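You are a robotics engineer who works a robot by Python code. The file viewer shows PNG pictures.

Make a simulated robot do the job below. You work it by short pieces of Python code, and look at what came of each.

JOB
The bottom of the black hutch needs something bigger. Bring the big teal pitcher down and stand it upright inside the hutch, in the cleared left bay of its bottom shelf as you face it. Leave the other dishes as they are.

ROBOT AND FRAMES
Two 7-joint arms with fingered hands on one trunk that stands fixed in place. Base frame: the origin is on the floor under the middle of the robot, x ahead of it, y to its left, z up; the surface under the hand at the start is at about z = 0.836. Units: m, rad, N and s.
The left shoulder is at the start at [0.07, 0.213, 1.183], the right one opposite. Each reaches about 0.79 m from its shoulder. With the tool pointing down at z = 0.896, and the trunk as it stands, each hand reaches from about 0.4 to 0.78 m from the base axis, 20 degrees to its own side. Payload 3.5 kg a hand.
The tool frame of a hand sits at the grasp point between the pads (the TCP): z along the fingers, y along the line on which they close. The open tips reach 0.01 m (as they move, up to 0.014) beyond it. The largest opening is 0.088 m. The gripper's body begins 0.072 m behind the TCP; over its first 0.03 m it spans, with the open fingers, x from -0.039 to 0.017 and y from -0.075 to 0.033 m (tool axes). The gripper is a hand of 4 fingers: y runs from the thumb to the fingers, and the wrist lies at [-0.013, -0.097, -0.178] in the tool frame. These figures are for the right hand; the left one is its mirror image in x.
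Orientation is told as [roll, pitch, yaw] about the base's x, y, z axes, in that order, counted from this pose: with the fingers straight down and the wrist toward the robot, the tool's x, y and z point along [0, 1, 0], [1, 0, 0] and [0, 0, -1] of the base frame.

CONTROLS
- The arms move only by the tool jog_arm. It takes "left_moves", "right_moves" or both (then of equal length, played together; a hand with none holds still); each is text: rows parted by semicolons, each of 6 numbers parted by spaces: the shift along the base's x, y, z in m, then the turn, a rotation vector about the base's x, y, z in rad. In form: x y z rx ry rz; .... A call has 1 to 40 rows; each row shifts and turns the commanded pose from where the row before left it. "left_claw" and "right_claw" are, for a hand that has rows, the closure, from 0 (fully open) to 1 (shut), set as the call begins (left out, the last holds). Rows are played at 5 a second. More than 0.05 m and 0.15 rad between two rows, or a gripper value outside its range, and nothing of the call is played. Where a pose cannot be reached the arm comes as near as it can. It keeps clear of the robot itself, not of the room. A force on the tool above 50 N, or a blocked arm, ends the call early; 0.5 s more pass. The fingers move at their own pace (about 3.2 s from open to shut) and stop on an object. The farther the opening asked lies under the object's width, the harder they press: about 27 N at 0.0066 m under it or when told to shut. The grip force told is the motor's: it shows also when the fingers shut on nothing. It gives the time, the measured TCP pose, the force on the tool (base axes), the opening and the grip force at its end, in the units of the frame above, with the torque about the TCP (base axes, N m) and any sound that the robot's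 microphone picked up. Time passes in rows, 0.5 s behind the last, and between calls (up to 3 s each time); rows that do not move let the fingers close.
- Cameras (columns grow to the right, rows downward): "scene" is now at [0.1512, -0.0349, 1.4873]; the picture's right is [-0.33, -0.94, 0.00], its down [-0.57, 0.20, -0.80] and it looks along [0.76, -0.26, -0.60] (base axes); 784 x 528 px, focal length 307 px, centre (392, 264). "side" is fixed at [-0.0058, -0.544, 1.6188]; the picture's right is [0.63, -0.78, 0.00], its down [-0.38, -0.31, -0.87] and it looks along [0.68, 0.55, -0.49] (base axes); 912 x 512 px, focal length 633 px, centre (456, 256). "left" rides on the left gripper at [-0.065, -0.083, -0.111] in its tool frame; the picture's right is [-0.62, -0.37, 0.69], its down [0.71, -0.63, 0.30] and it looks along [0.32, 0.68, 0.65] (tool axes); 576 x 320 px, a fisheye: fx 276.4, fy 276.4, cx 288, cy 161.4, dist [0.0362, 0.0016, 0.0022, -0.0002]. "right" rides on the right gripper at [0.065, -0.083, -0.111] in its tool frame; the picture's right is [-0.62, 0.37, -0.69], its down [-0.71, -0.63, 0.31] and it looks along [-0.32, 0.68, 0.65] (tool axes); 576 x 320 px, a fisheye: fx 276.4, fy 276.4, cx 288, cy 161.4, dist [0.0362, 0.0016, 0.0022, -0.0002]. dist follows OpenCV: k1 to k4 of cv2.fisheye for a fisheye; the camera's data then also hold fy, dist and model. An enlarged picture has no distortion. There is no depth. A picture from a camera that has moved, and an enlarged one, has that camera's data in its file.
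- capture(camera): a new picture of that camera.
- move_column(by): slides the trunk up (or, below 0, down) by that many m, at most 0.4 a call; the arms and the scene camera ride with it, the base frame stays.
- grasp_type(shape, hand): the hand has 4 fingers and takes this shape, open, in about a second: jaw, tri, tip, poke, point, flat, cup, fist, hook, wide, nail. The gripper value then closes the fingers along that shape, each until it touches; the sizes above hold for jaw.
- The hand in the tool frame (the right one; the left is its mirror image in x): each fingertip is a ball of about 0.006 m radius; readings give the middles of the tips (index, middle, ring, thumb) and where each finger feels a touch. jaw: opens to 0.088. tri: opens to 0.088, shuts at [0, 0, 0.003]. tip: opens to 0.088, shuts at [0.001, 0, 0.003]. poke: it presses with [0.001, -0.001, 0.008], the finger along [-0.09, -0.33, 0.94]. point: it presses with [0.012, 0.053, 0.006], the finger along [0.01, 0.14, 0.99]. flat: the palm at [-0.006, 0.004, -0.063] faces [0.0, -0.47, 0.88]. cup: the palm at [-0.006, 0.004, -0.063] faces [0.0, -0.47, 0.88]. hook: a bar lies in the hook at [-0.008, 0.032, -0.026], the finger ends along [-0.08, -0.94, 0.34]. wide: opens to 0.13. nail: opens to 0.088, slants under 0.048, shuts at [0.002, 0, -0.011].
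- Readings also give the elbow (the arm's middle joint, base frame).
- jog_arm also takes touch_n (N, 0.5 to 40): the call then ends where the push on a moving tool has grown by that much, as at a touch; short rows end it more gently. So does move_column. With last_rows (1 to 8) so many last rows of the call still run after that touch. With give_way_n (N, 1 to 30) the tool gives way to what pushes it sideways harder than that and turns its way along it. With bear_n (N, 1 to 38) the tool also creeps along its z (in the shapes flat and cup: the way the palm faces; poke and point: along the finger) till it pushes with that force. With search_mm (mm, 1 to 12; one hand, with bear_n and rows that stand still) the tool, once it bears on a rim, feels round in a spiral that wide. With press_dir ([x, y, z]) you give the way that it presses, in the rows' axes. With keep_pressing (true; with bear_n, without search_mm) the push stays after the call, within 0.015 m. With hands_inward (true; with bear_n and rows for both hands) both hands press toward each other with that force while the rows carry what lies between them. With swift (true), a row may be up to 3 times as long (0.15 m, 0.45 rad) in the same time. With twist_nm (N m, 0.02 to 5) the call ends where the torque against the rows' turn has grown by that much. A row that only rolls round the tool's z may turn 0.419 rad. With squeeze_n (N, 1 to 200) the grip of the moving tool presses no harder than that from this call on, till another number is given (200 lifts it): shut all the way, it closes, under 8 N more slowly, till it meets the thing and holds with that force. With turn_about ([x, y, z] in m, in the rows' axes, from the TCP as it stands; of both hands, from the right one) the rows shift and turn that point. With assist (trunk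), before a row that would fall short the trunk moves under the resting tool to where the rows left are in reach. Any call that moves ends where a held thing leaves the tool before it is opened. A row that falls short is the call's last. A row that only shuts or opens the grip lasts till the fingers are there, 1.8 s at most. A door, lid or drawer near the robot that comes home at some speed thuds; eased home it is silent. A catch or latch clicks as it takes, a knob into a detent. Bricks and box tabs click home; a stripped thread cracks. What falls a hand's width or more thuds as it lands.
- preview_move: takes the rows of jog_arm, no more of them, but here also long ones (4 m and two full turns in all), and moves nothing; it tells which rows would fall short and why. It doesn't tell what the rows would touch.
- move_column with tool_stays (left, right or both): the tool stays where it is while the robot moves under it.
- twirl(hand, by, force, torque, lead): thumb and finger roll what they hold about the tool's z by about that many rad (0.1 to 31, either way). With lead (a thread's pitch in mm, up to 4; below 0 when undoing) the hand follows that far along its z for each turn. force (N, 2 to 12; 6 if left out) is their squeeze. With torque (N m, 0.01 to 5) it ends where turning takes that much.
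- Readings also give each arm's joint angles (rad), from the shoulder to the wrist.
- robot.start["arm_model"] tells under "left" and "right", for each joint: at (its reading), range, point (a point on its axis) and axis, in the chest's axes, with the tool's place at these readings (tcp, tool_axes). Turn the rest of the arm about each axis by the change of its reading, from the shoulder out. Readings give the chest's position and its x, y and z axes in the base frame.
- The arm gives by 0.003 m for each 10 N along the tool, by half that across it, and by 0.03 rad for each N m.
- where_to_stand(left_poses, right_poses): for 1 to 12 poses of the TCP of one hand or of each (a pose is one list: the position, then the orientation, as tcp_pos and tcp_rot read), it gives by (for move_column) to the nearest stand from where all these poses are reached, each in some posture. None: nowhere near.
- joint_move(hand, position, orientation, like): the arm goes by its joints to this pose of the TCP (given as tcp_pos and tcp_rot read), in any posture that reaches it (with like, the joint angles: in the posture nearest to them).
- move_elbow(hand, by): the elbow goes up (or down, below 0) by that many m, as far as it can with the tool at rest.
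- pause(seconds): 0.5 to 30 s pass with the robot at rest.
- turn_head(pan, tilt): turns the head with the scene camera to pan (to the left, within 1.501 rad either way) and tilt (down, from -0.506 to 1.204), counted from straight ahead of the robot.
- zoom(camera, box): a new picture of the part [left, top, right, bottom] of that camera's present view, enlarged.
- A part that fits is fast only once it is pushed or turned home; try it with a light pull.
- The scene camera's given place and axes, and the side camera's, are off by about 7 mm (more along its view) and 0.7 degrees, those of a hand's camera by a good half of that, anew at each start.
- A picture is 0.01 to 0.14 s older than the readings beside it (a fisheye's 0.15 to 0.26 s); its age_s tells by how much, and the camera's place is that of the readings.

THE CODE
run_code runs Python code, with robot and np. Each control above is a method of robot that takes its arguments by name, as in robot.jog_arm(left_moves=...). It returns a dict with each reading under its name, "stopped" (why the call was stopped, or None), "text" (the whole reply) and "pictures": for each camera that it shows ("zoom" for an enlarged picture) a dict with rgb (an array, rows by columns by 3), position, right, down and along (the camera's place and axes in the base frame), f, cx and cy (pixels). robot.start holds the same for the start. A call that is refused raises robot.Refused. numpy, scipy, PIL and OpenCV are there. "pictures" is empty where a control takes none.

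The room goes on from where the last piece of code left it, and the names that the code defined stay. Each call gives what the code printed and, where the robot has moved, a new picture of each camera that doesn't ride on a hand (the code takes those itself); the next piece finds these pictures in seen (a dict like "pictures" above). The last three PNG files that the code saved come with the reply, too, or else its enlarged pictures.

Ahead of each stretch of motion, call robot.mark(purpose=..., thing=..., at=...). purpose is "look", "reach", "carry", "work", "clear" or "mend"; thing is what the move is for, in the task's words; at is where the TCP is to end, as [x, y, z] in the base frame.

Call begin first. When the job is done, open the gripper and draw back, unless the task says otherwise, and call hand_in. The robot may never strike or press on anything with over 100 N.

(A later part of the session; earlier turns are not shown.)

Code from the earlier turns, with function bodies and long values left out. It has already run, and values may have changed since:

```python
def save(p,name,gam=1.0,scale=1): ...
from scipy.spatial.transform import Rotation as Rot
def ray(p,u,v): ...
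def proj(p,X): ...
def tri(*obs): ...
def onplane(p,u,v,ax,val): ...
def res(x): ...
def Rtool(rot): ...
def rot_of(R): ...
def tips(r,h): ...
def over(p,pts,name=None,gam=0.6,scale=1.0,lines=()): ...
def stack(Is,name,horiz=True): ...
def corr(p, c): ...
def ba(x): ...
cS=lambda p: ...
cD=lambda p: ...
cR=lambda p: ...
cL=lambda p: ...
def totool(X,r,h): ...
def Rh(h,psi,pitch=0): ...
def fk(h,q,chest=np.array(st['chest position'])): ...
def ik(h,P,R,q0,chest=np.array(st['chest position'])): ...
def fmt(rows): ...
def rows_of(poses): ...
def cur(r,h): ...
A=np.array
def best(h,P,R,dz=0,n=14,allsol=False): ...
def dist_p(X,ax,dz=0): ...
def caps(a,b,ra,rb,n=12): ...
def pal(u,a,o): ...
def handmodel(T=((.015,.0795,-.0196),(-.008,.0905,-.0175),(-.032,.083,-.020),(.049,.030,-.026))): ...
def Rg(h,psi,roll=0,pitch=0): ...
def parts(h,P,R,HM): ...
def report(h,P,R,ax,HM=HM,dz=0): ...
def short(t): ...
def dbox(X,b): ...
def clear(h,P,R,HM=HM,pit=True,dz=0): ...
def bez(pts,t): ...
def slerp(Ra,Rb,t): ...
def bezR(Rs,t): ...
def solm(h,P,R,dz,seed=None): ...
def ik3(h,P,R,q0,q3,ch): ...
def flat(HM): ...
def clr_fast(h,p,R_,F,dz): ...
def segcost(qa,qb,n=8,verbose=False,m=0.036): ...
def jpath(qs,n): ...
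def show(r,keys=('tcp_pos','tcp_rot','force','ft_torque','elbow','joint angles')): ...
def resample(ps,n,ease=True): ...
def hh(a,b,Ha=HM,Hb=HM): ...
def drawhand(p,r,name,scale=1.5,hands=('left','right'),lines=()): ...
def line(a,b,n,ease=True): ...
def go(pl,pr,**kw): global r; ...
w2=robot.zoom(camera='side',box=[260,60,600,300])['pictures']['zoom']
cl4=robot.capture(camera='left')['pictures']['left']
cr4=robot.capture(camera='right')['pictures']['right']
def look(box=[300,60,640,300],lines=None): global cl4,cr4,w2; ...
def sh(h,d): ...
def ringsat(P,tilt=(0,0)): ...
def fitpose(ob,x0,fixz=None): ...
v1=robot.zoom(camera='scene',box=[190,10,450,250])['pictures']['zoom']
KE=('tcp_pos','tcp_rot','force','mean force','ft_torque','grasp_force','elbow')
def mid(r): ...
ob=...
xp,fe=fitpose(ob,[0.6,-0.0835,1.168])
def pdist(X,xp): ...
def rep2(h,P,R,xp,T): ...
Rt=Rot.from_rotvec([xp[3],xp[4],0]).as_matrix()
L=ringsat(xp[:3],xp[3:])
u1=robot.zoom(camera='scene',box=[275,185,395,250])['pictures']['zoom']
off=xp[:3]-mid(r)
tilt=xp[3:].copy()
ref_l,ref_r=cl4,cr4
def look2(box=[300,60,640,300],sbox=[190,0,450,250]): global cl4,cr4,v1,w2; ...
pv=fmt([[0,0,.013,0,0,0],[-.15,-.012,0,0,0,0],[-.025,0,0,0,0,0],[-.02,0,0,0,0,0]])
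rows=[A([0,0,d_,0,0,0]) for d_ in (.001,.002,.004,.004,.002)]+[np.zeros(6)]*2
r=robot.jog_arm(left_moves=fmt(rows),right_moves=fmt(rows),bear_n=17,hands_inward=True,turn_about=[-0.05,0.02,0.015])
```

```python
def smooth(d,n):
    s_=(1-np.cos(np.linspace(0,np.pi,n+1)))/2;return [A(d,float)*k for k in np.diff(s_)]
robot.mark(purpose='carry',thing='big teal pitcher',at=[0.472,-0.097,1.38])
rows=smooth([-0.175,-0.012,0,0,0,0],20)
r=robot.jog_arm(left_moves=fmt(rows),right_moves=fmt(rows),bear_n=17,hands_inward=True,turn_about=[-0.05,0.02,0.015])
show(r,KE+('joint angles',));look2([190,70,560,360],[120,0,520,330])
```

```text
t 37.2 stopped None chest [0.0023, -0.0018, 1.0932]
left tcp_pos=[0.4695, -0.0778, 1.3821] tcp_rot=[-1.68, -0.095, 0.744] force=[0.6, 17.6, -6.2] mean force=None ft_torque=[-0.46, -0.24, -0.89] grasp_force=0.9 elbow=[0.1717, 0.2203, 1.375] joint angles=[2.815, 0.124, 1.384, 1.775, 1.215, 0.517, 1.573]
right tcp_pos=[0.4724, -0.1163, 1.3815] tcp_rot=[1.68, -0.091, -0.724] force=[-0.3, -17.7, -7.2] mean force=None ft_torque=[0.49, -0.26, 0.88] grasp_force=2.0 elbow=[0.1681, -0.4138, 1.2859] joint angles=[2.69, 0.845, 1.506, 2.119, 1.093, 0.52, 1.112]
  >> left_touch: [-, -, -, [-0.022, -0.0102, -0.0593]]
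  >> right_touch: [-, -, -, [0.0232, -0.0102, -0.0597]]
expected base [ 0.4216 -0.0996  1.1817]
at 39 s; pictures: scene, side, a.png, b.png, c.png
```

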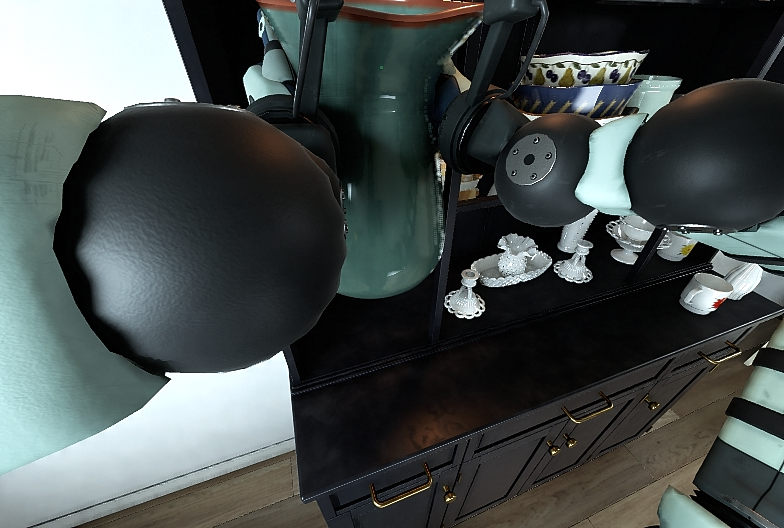

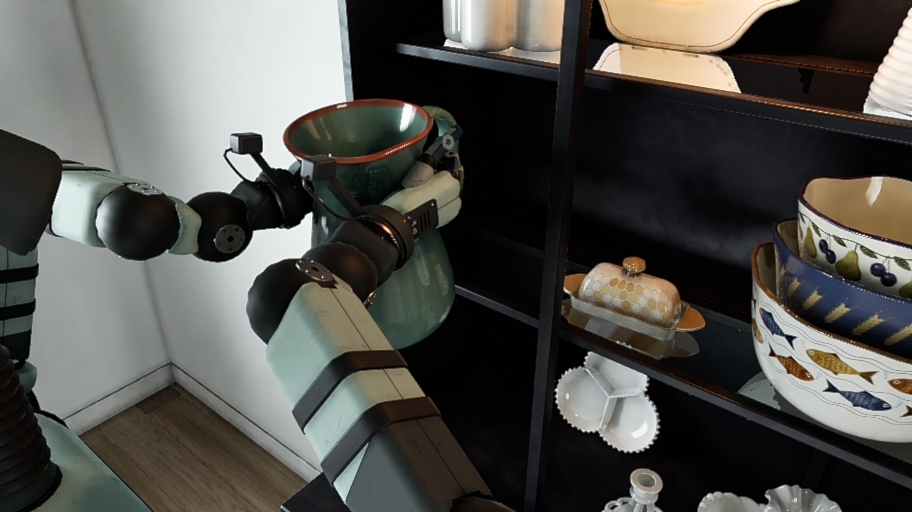

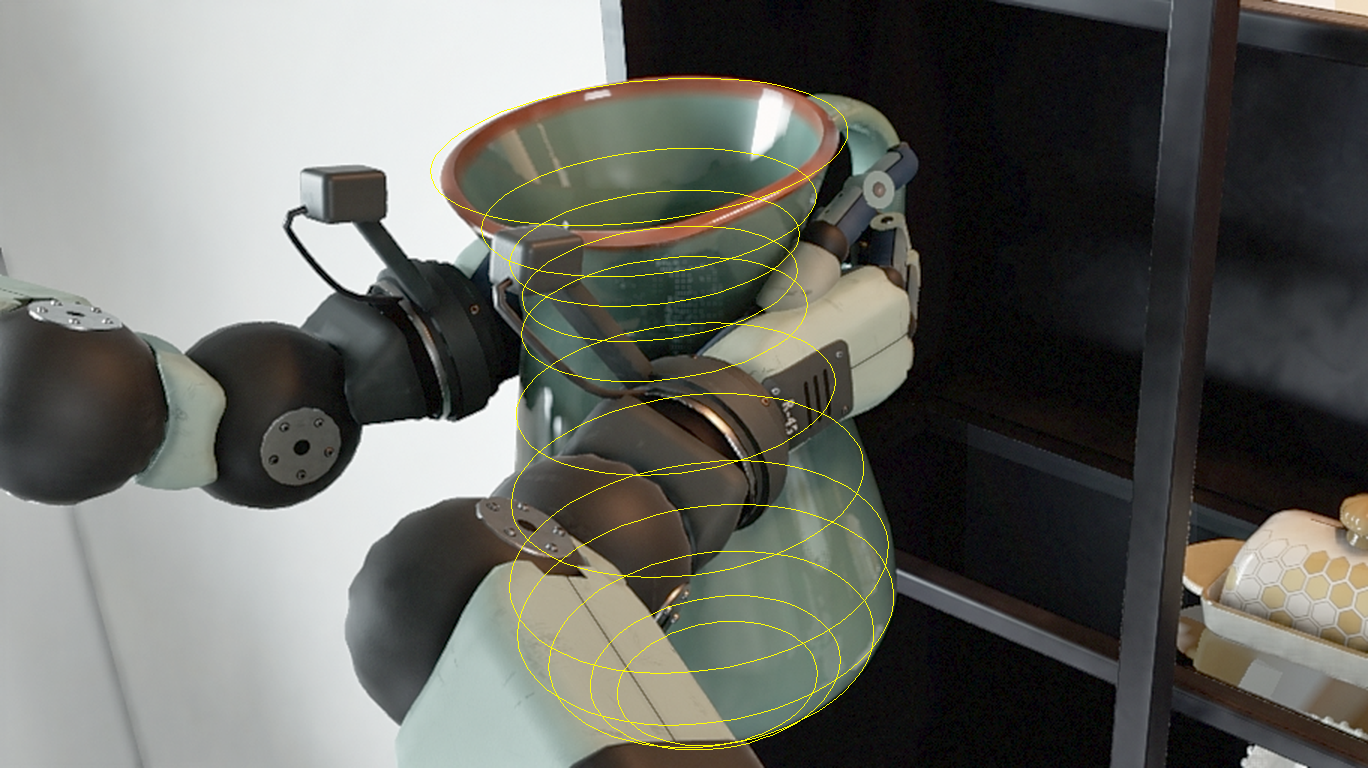

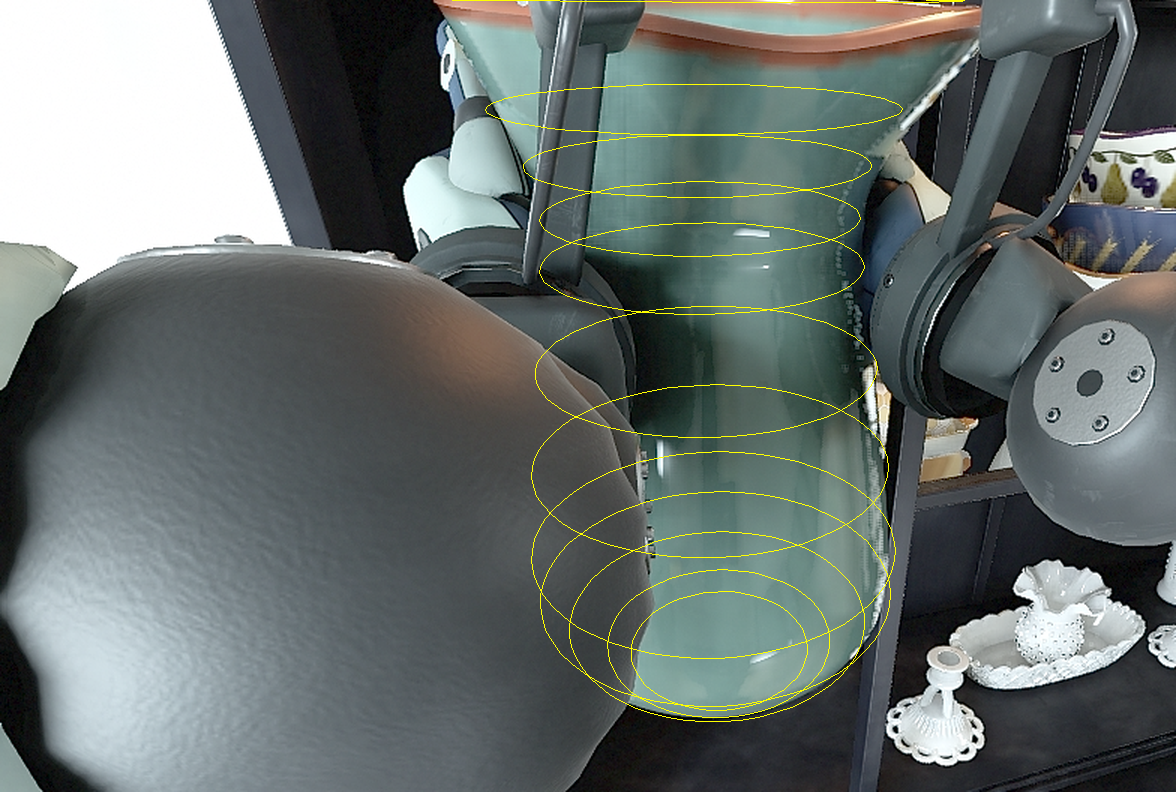

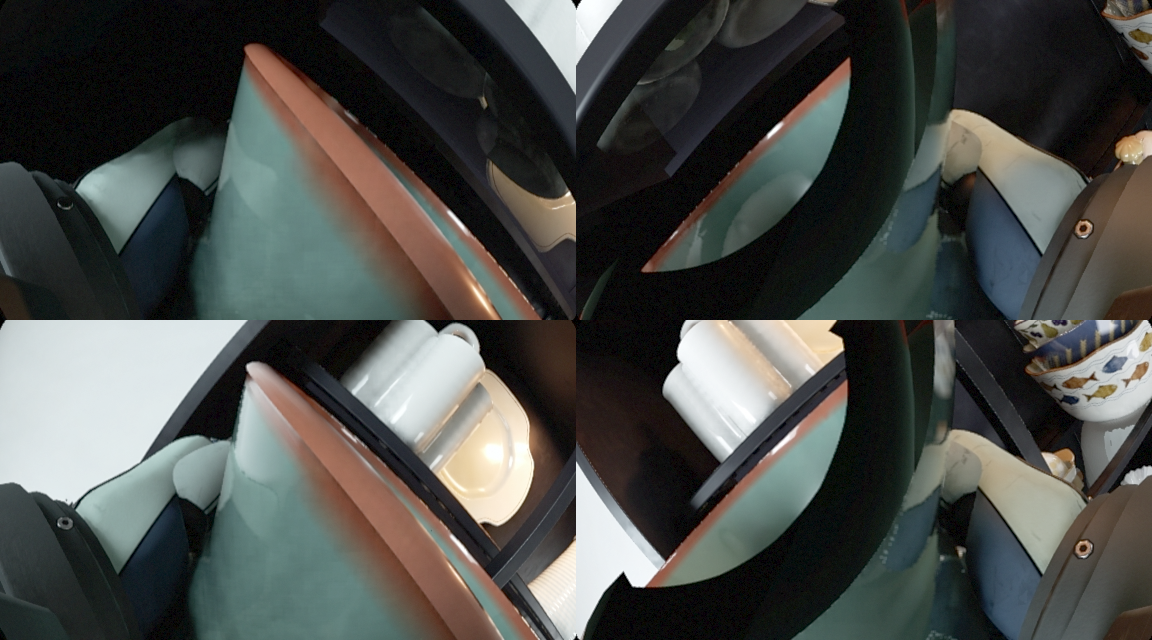

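```python
hx=[onplane(cD(w2),906/1.5,195/1.5,1,yy) for yy in (-0.10,-0.11,-0.12)];print(hx)
if hx[0][0]<0.558:
    robot.mark(purpose='carry',thing='big teal pitcher',at=[0.471,-0.097,1.077])
    r=robot.move_column(by=-0.305)
    show(r,KE+('joint angles',));look2([220,260,600,512],[120,0,520,330])
```

```text
[array([ 0.5575, -0.1   ,  1.3729]), array([ 0.5449, -0.11  ,  1.3784]), array([ 0.5324, -0.12  ,  1.384 ])]
t 42.7 stopped None chest [0.0032, -0.0023, 0.787]
left tcp_pos=[0.4704, -0.0781, 1.0781] tcp_rot=[-1.678, -0.094, 0.741] force=[-0.6, 17.8, -6.7] mean force=None ft_torque=[-0.43, -0.28, -0.84] grasp_force=1.5 elbow=[0.1692, 0.2182, 1.0666] joint angles=[2.815, 0.124, 1.384, 1.77, 1.211, 0.515, 1.566]
right tcp_pos=[0.4711, -0.1134, 1.0798] tcp_rot=[1.683, -0.092, -0.725] force=[0.3, -17.2, -5.9] mean force=None ft_torque=[0.52, -0.26, 0.87] grasp_force=1.9 elbow=[0.1668, -0.4153, 0.9834] joint angles=[2.695, 0.845, 1.503, 2.115, 1.091, 0.517, 1.11]
  >> left_touch: [-, -, -, [-0.0215, -0.0106, -0.0594]]
  >> right_touch: [-, -, -, [0.023, -0.0091, -0.0579]]
expected base [ 0.4214 -0.0983  0.8789]
at 44 s; pictures: scene, side, a.png, b.png, c.png
```

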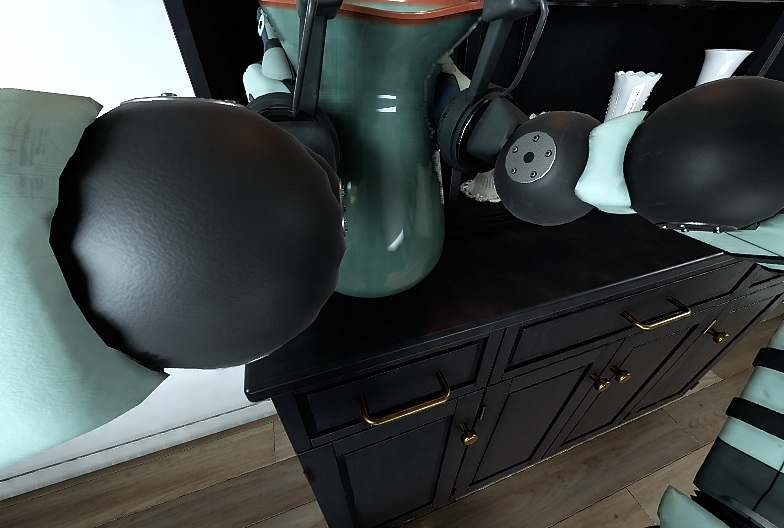

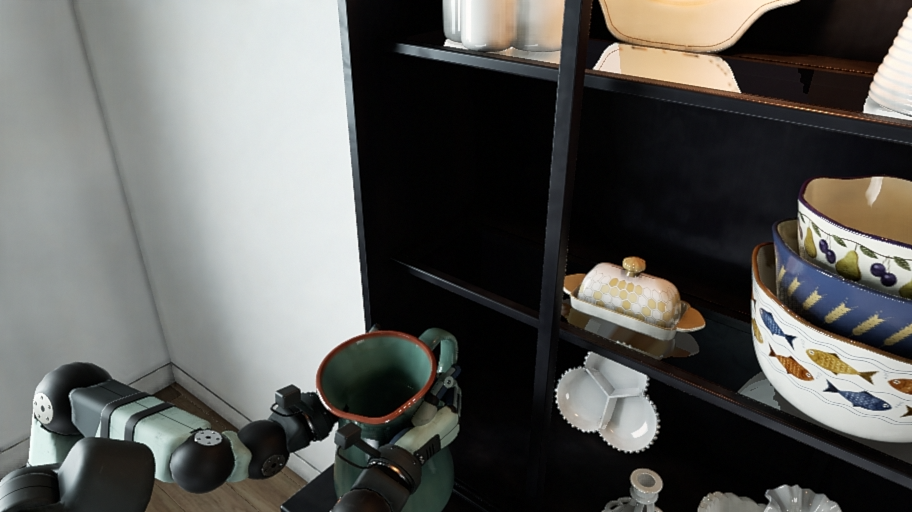

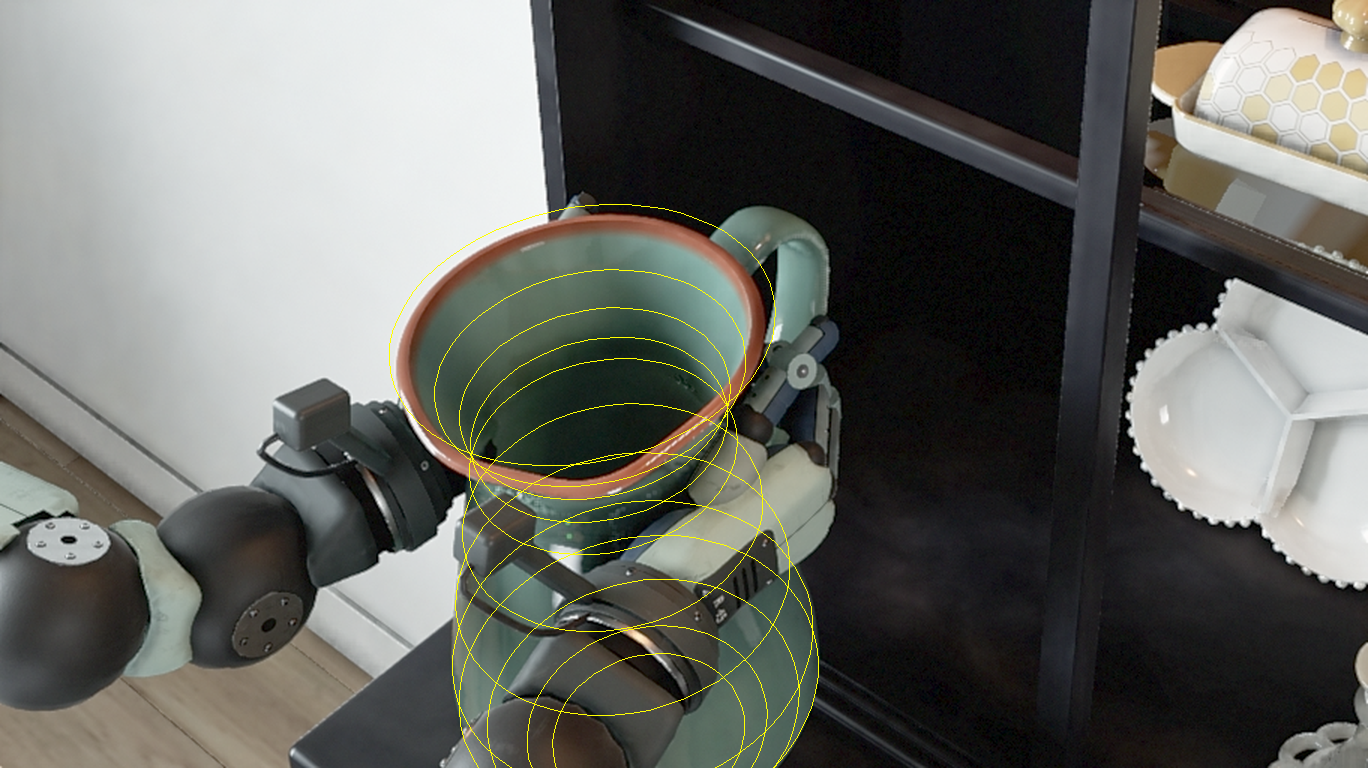

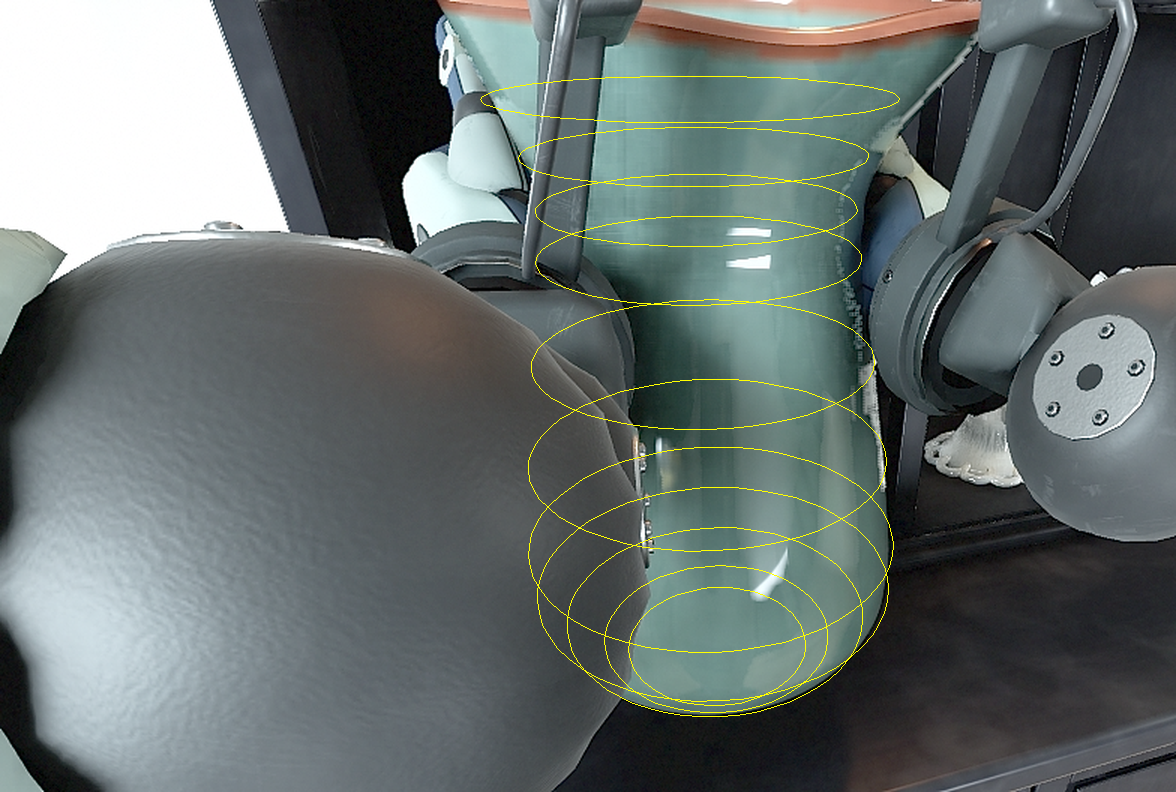

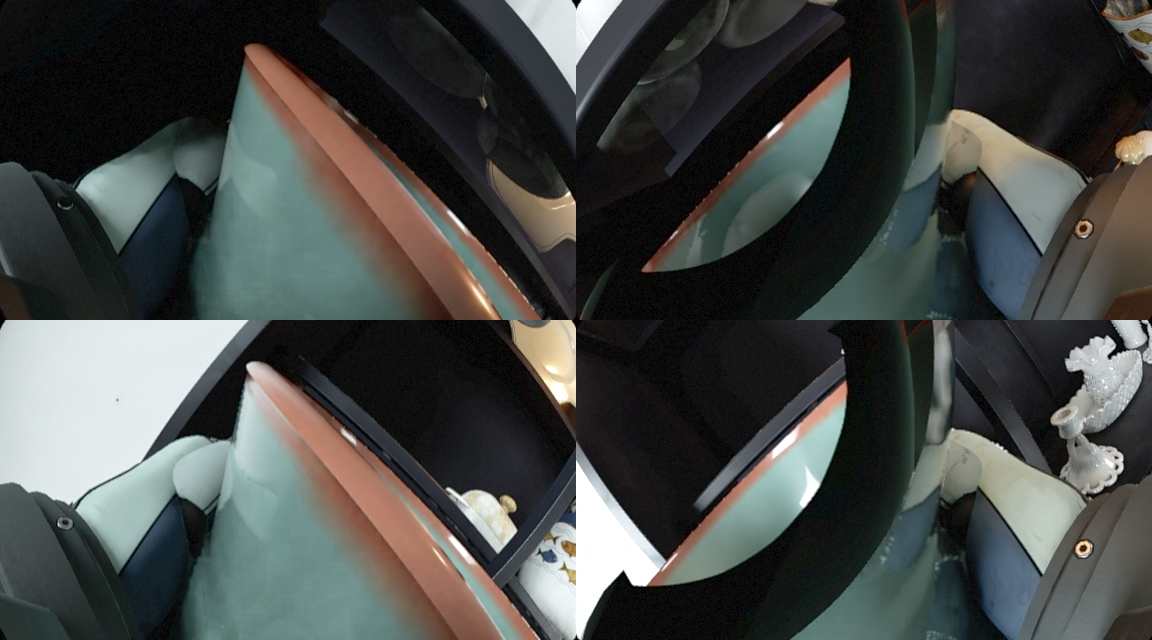

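```python
rows=smooth([0.208,0,0,0,0,0],22)
for i,d_ in enumerate(smooth([0,0,-0.004,0,0,0],6)): rows[i]=rows[i]+d_
for i,d_ in enumerate(smooth([0,0,0,0,0.07,0],12)): rows[i]=rows[i]+d_
pv=fmt([[0.208,0,-0.008,0,0.07,0],[0.015,0,-0.025,0,0,0]])
t_=short(robot.preview_move(left_moves=pv,right_moves=pv)['text']);print(t_)
if t_.startswith('every'):
    robot.mark(purpose='carry',thing='big teal pitcher',at=[0.68,-0.096,1.071])
    r=robot.jog_arm(left_moves=fmt(rows),right_moves=fmt(rows),bear_n=17,hands_inward=True,turn_about=[-0.05,0.018,0.015])
    show(r,KE+('joint angles',));off=off+[0.001,0,0.0035];look2([330,290,680,512],[190,0,450,260])
```

```text
every row is in reach
t 51.1 stopped None chest [0.0036, -0.0009, 0.7877]
left tcp_pos=[0.6783, -0.0785, 1.0694] tcp_rot=[-1.633, -0.04, 0.741] force=[-1.0, 16.6, -7.0] mean force=None ft_torque=[-0.51, -0.36, -0.86] grasp_force=1.3 elbow=[0.2695, 0.1716, 1.0035] joint angles=[2.442, -0.052, 1.098, 0.988, 0.628, 0.344, 1.011]
right tcp_pos=[0.6784, -0.1163, 1.0694] tcp_rot=[1.635, -0.037, -0.726] force=[0.4, -15.0, -5.6] mean force=None ft_torque=[0.5, -0.24, 0.85] grasp_force=1.4 elbow=[0.2602, -0.3469, 0.9696] joint angles=[2.363, 0.571, 1.302, 1.363, 0.525, 0.365, 0.6]
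  >> left_touch: [-, -, -, [-0.0204, -0.0128, -0.0611]]
  >> right_touch: [-, -, -, [0.0231, -0.0097, -0.0589]]
expected base [ 0.63   -0.1     0.8728]
at 52 s; pictures: scene, side, a.png, b.png, c.png
```

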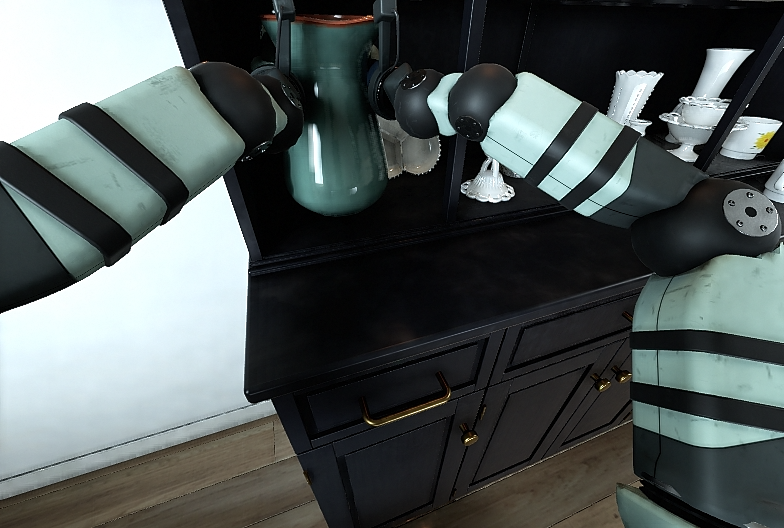

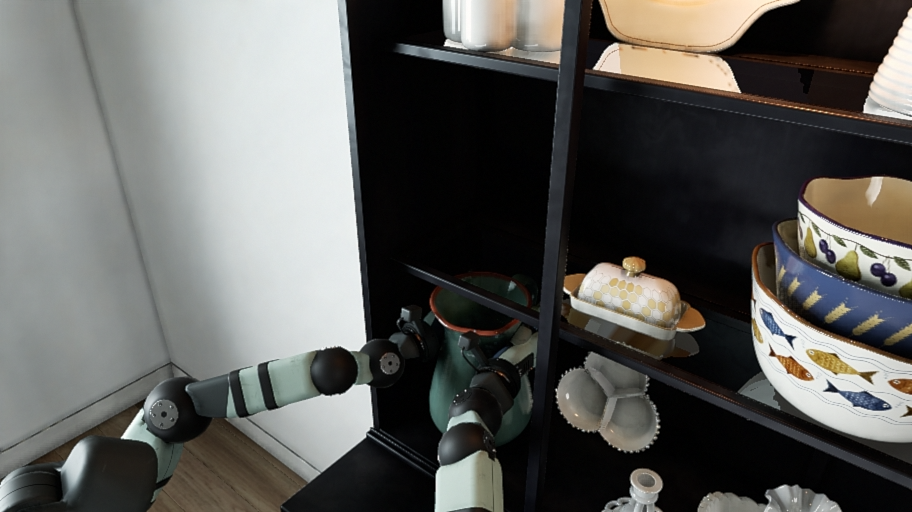

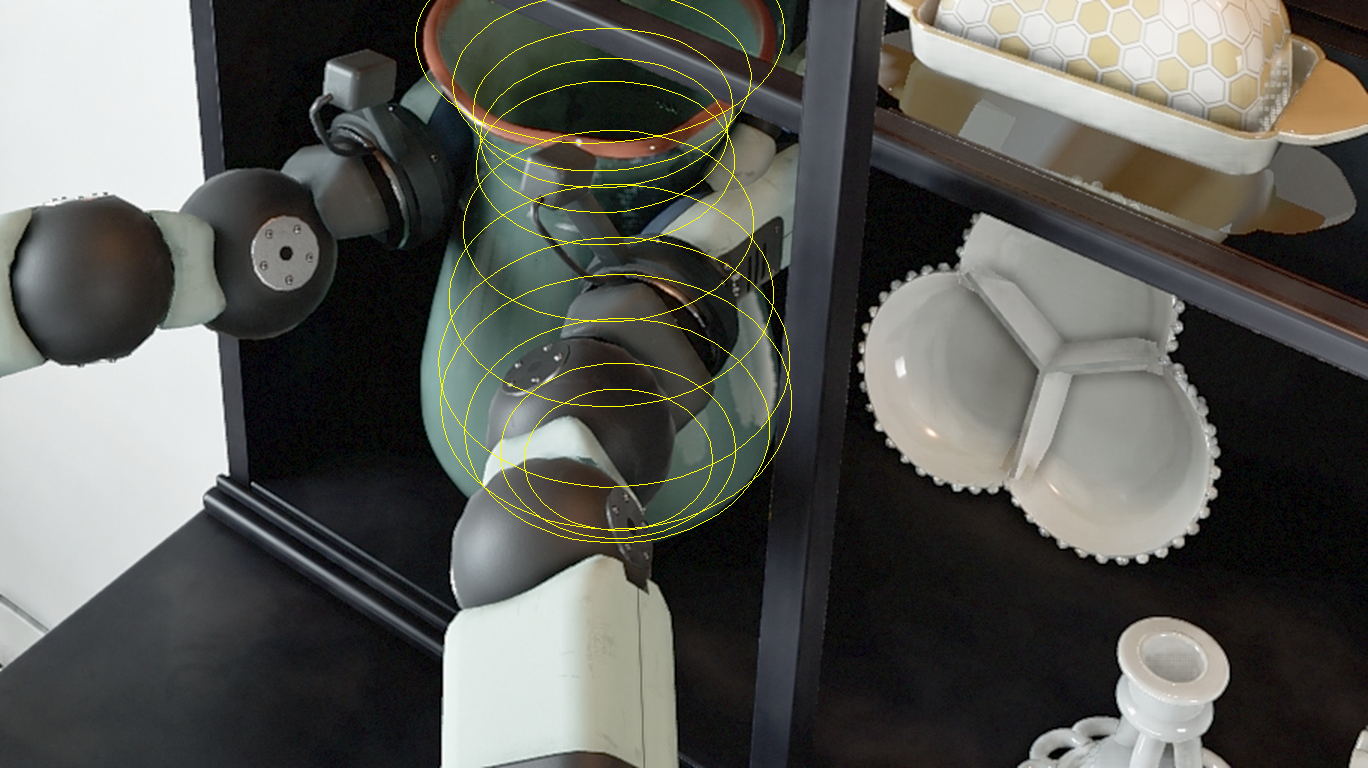

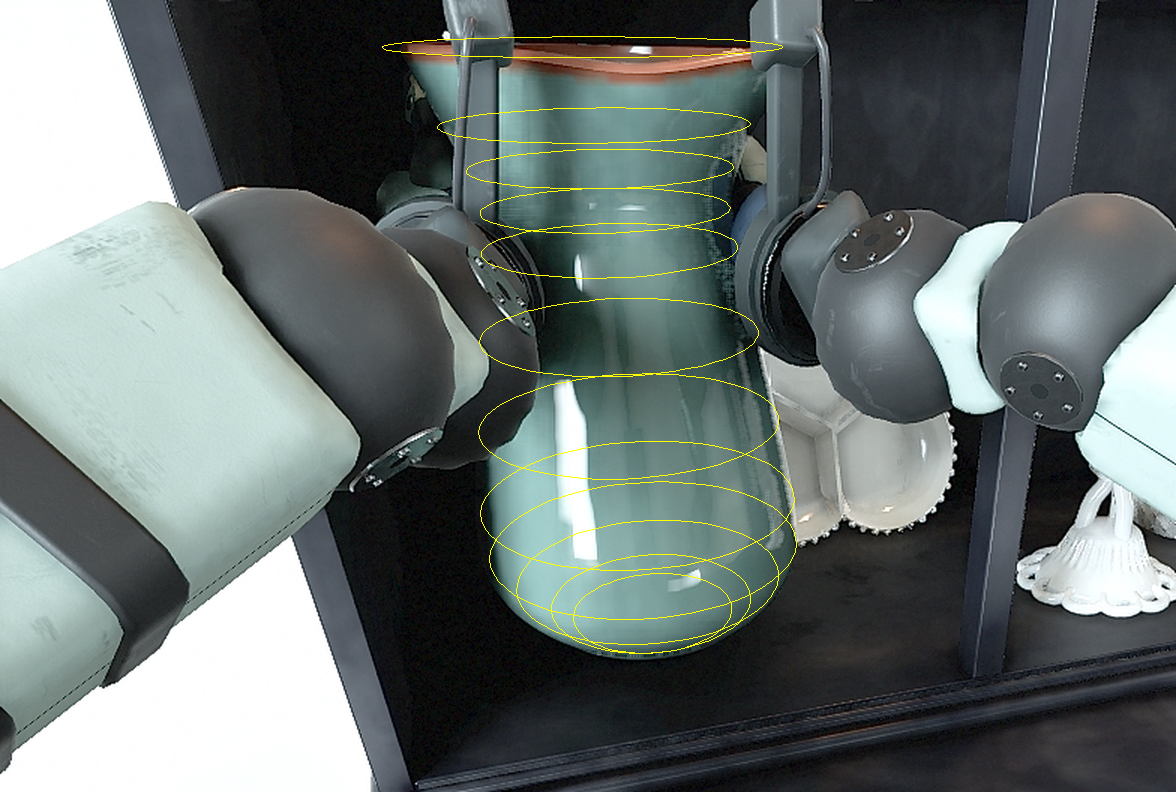

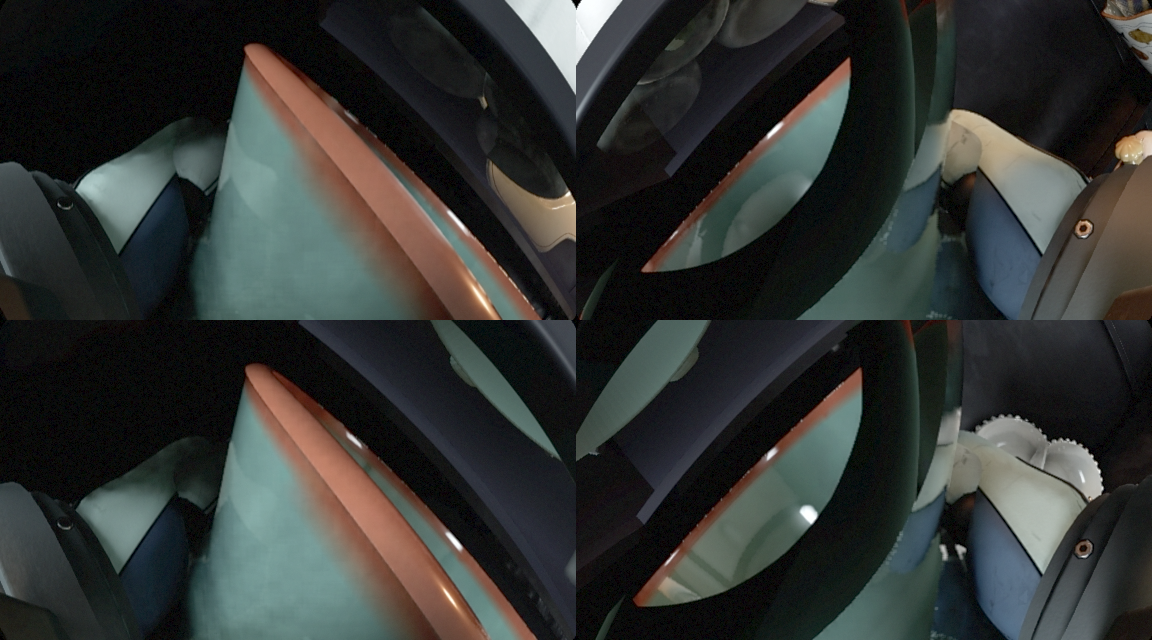

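```python
robot.mark(purpose='carry',thing='big teal pitcher',at=[0.687,-0.097,1.052])
rows=[A([a,0,-b,0,0,0]) for a,b in [(.001,.001),(.002,.002),(.003,.003),(.002,.003),(.001,.002),(0,.002),(0,.0015),(0,.0015),(0,.0015),(0,.0015),(0,.0015),(0,.0015),(0,.0015)]]
r=robot.jog_arm(left_moves=fmt(rows),right_moves=fmt(rows),bear_n=15,hands_inward=True,turn_about=[-0.05,0.018,0.015],touch_n=4)
show(r,KE);look2([330,290,680,512],[190,0,450,260])
```

```text
t 54.9 stopped stopped in row 10 (right hand): the force on the tool changed by as much as was asked; the commanded pose now lies on the row's line, as far along as the tool got chest [0.0032, -0.0008, 0.7877]
left tcp_pos=[0.687, -0.0761, 1.0554] tcp_rot=[-1.636, -0.039, 0.732] force=[1.0, 3.7, -0.5] mean force=None ft_torque=[-0.14, 0.02, -0.21] grasp_force=1.0 elbow=[0.2745, 0.1756, 0.999]
right tcp_pos=[0.6867, -0.1182, 1.0547] tcp_rot=[1.638, -0.034, -0.716] force=[1.2, -4.9, -1.1] mean force=None ft_torque=[0.15, -0.01, 0.25] grasp_force=2.0 elbow=[0.2629, -0.3517, 0.9629]
  >> left_touch: [-, -, -, [-0.0281, -0.0044, -0.0526]]
  >> right_touch: [-, -, -, [0.0291, -0.0045, -0.0538]]
expected base [ 0.6385 -0.0997  0.8585]
at 56 s; pictures: scene, side, a.png, b.png, c.png
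```

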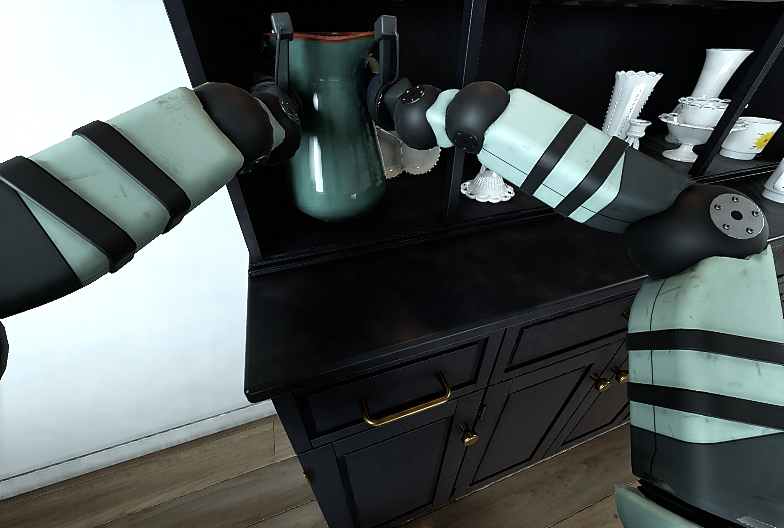

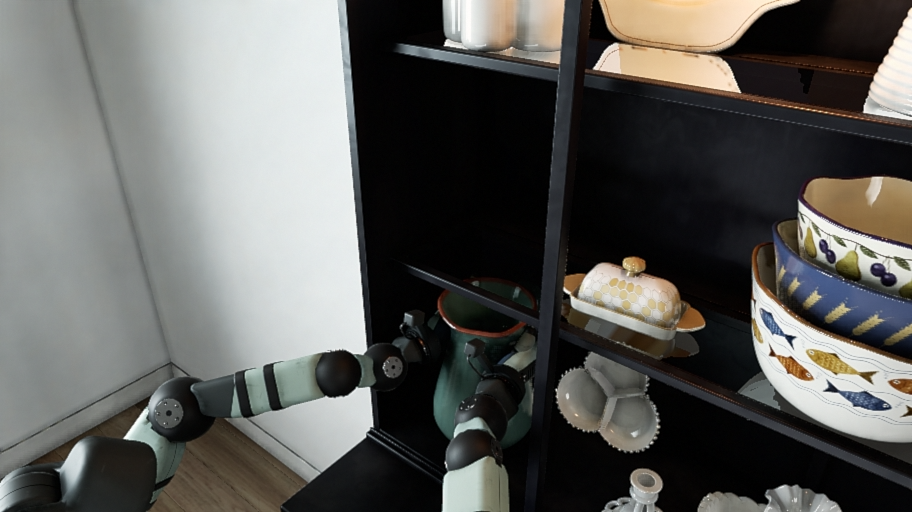

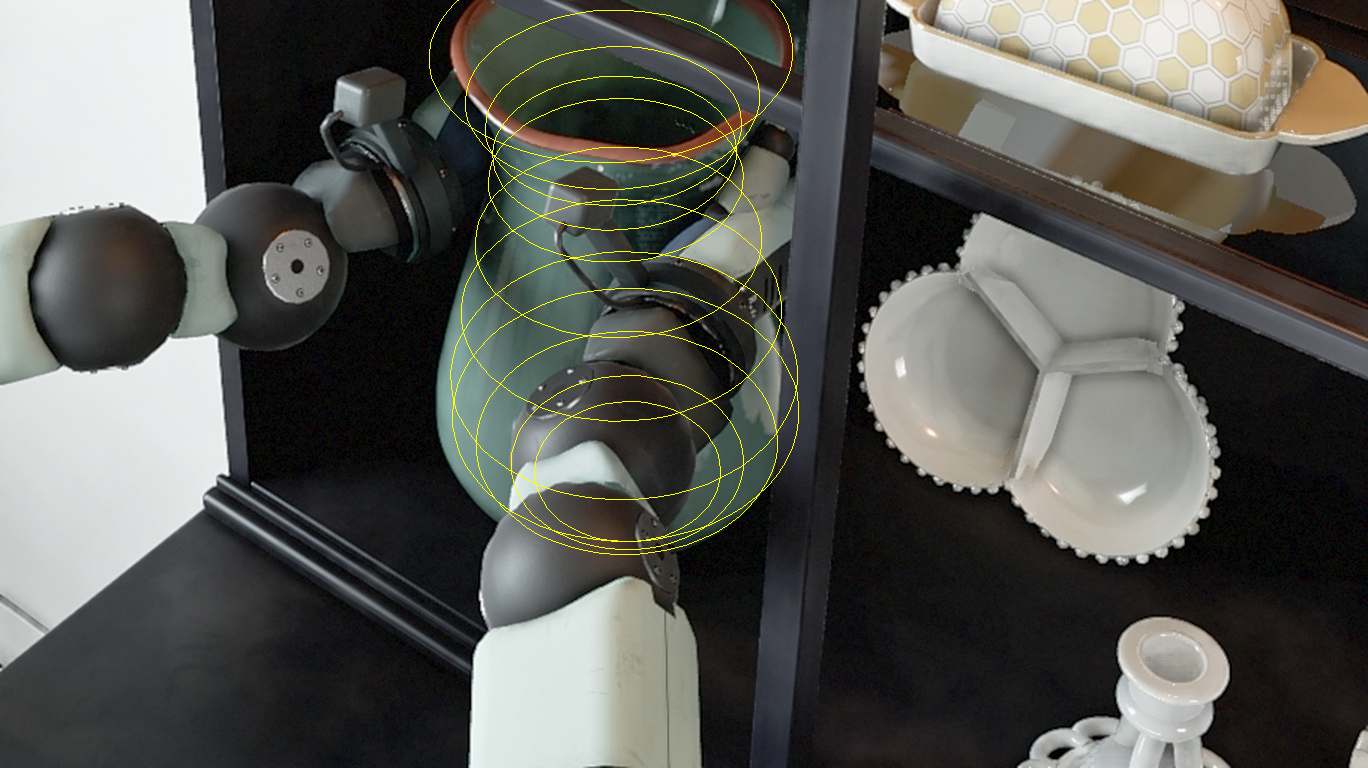

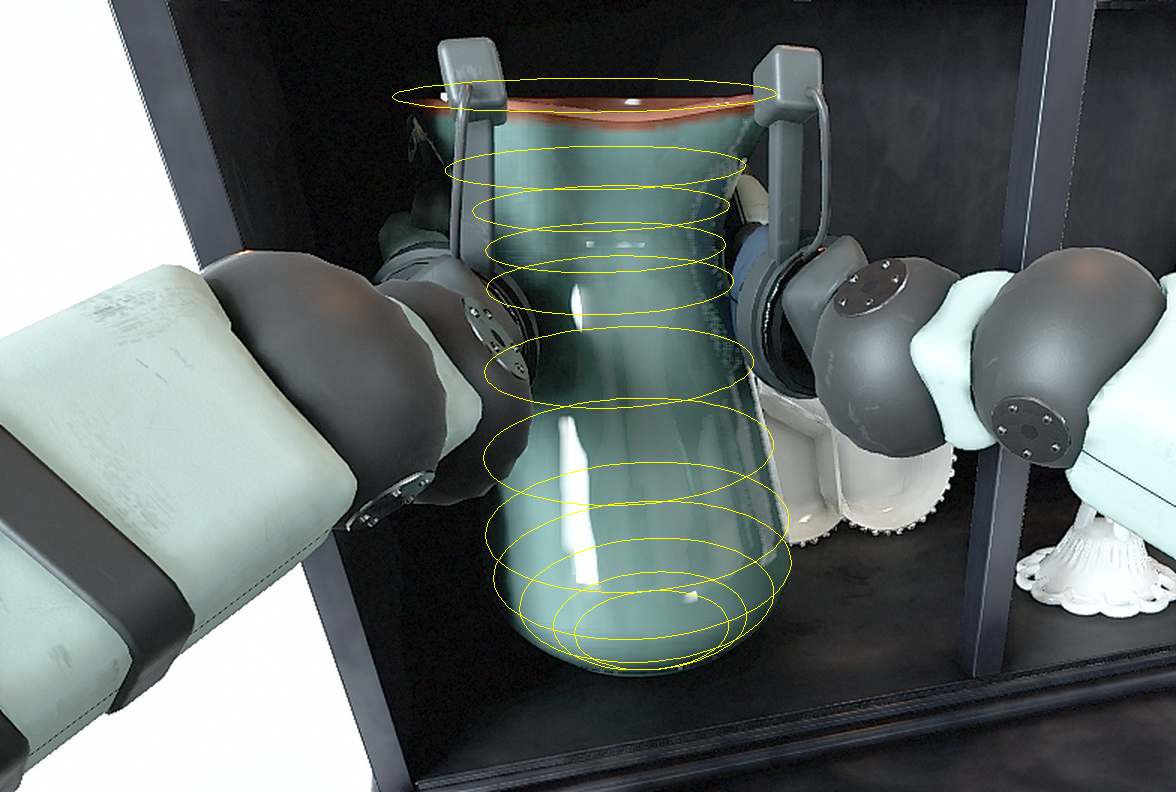

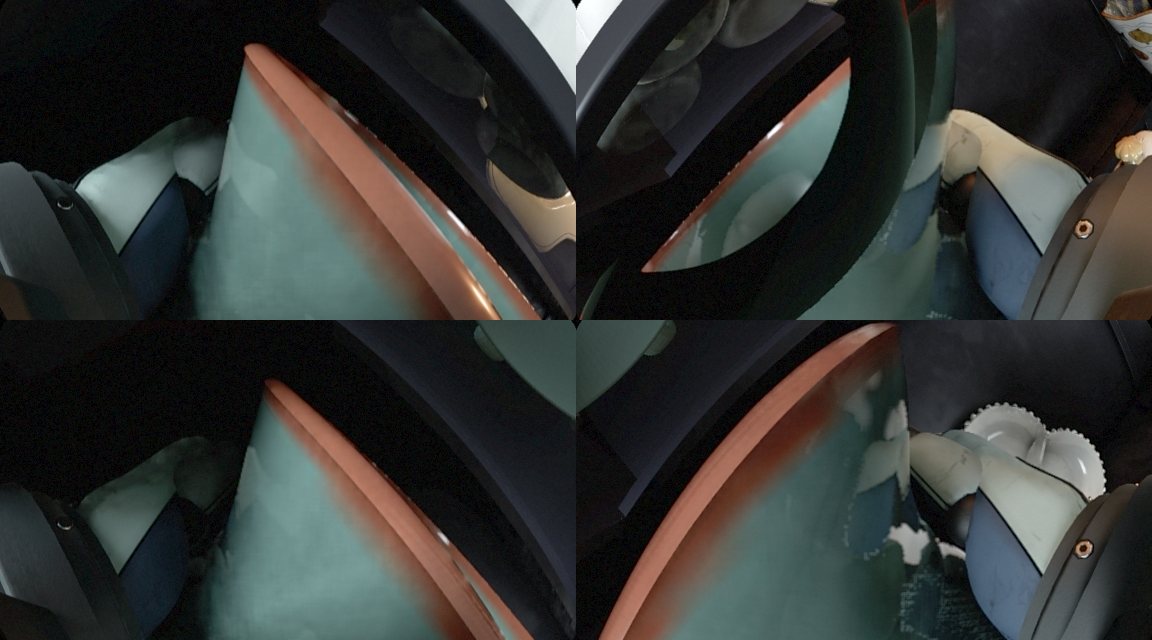

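```python
ax=A([0.631,-0.098]);dzp=0.856-1.163
CMD={h:cur(r,h) for h in ('left','right')}
pl=line(CMD['left'],sh('left',[-0.004,0.012,-0.018]),10);pr=line(CMD['right'],sh('right',[-0.004,-0.014,-0.018]),10)
H3=handmodel(((.015,.077,-.016),(-.008,.085,-.012),(-.030,.078,-.016),(.0455,.034,-.029)))
for h,p in (('left',pl[-1]),('right',pr[-1])):
    print([clear(h,p[0]-[d_,0,0],p[1],H3,dz=dzp) for d_ in (0,.02,.04,.06,.08,.1,.14,.2)])
robot.mark(purpose='clear',thing='big teal pitcher',at=[0.683,-0.098,1.037])
go(pl,pr,left_claw=0.2,right_claw=0.2);show(r,('tcp_pos','tcp_rot','force','fingertips'))
for h in ('left','right'):
    p=cur(r,h);Hn=handmodel(A(r[h+'_fingertips'])*[1 if h=='right' else -1,1,1])
    print([clear(h,p[0]-[d_,0,0],p[1],Hn,dz=dzp) for d_ in (0,.02,.04,.06,.08,.1,.14,.2)])
pv=fmt([[-.2,0,0,0,0,0],[-.04,0,0,0,0,0],[-.015,0,0,0,0,0]]);print(short(robot.preview_move(left_moves=pv,right_moves=pv)['text']))
look([330,250,680,512],ringsat(A([0.631,-0.098,0.856])))
```

```text
[(0.001, 'wrist', 'side'), (0.006, 'wrist', 'side'), (0.01, 'thumb', 'pitcher'), (0.009, 'thumb', 'pitcher'), (0.012, 'thumb', 'pitcher'), (0.019, 'thumb', 'pitcher'), (0.027, 'middle', 'side'), (0.028, 'middle', 'side')]
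[(0.007, 'wrist', 'pitcher'), (0.014, 'thumb', 'pitcher'), (0.011, 'thumb', 'pitcher'), (0.009, 'thumb', 'pitcher'), (0.013, 'thumb', 'pitcher'), (0.02, 'thumb', 'pitcher'), (0.034, 'ring', 'pitcher'), (0.046, 'middle', 'post')]
t 58.7 stopped None chest [0.0029, -0.0015, 0.7888]
left tcp_pos=[0.6825, -0.0661, 1.0384] tcp_rot=[-1.631, -0.042, 0.74] force=[0.0, 0.3, 0.8] fingertips=[[-0.0162, 0.0796, -0.0197], [0.0087, 0.0882, -0.0142], [0.0313, 0.0802, -0.017], [-0.0465, 0.0337, -0.0304]]
right tcp_pos=[0.6843, -0.1285, 1.036] tcp_rot=[1.631, -0.038, -0.724] force=[0.3, 0.0, -0.1] fingertips=[[0.0151, 0.0762, -0.0169], [-0.0084, 0.0868, -0.0141], [-0.0316, 0.0794, -0.0176], [0.0447, 0.0337, -0.0284]]
[(0.004, 'wrist', 'side'), (0.009, 'wrist', 'side'), (0.007, 'thumb', 'pitcher'), (0.007, 'thumb', 'pitcher'), (0.01, 'thumb', 'pitcher'), (0.018, 'thumb', 'pitcher'), (0.026, 'middle', 'side'), (0.026, 'middle', 'side')]
[(0.003, 'wrist', 'pitcher'), (0.011, 'thumb', 'pitcher'), (0.007, 'thumb', 'pitcher'), (0.006, 'thumb', 'pitcher'), (0.009, 'thumb', 'pitcher'), (0.016, 'thumb', 'pitcher'), (0.032, 'ring', 'pitcher'), (0.047, 'middle', 'post')]
every row is in reach
at 59 s; pictures: scene, side, a.png, b.png, c.png
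```

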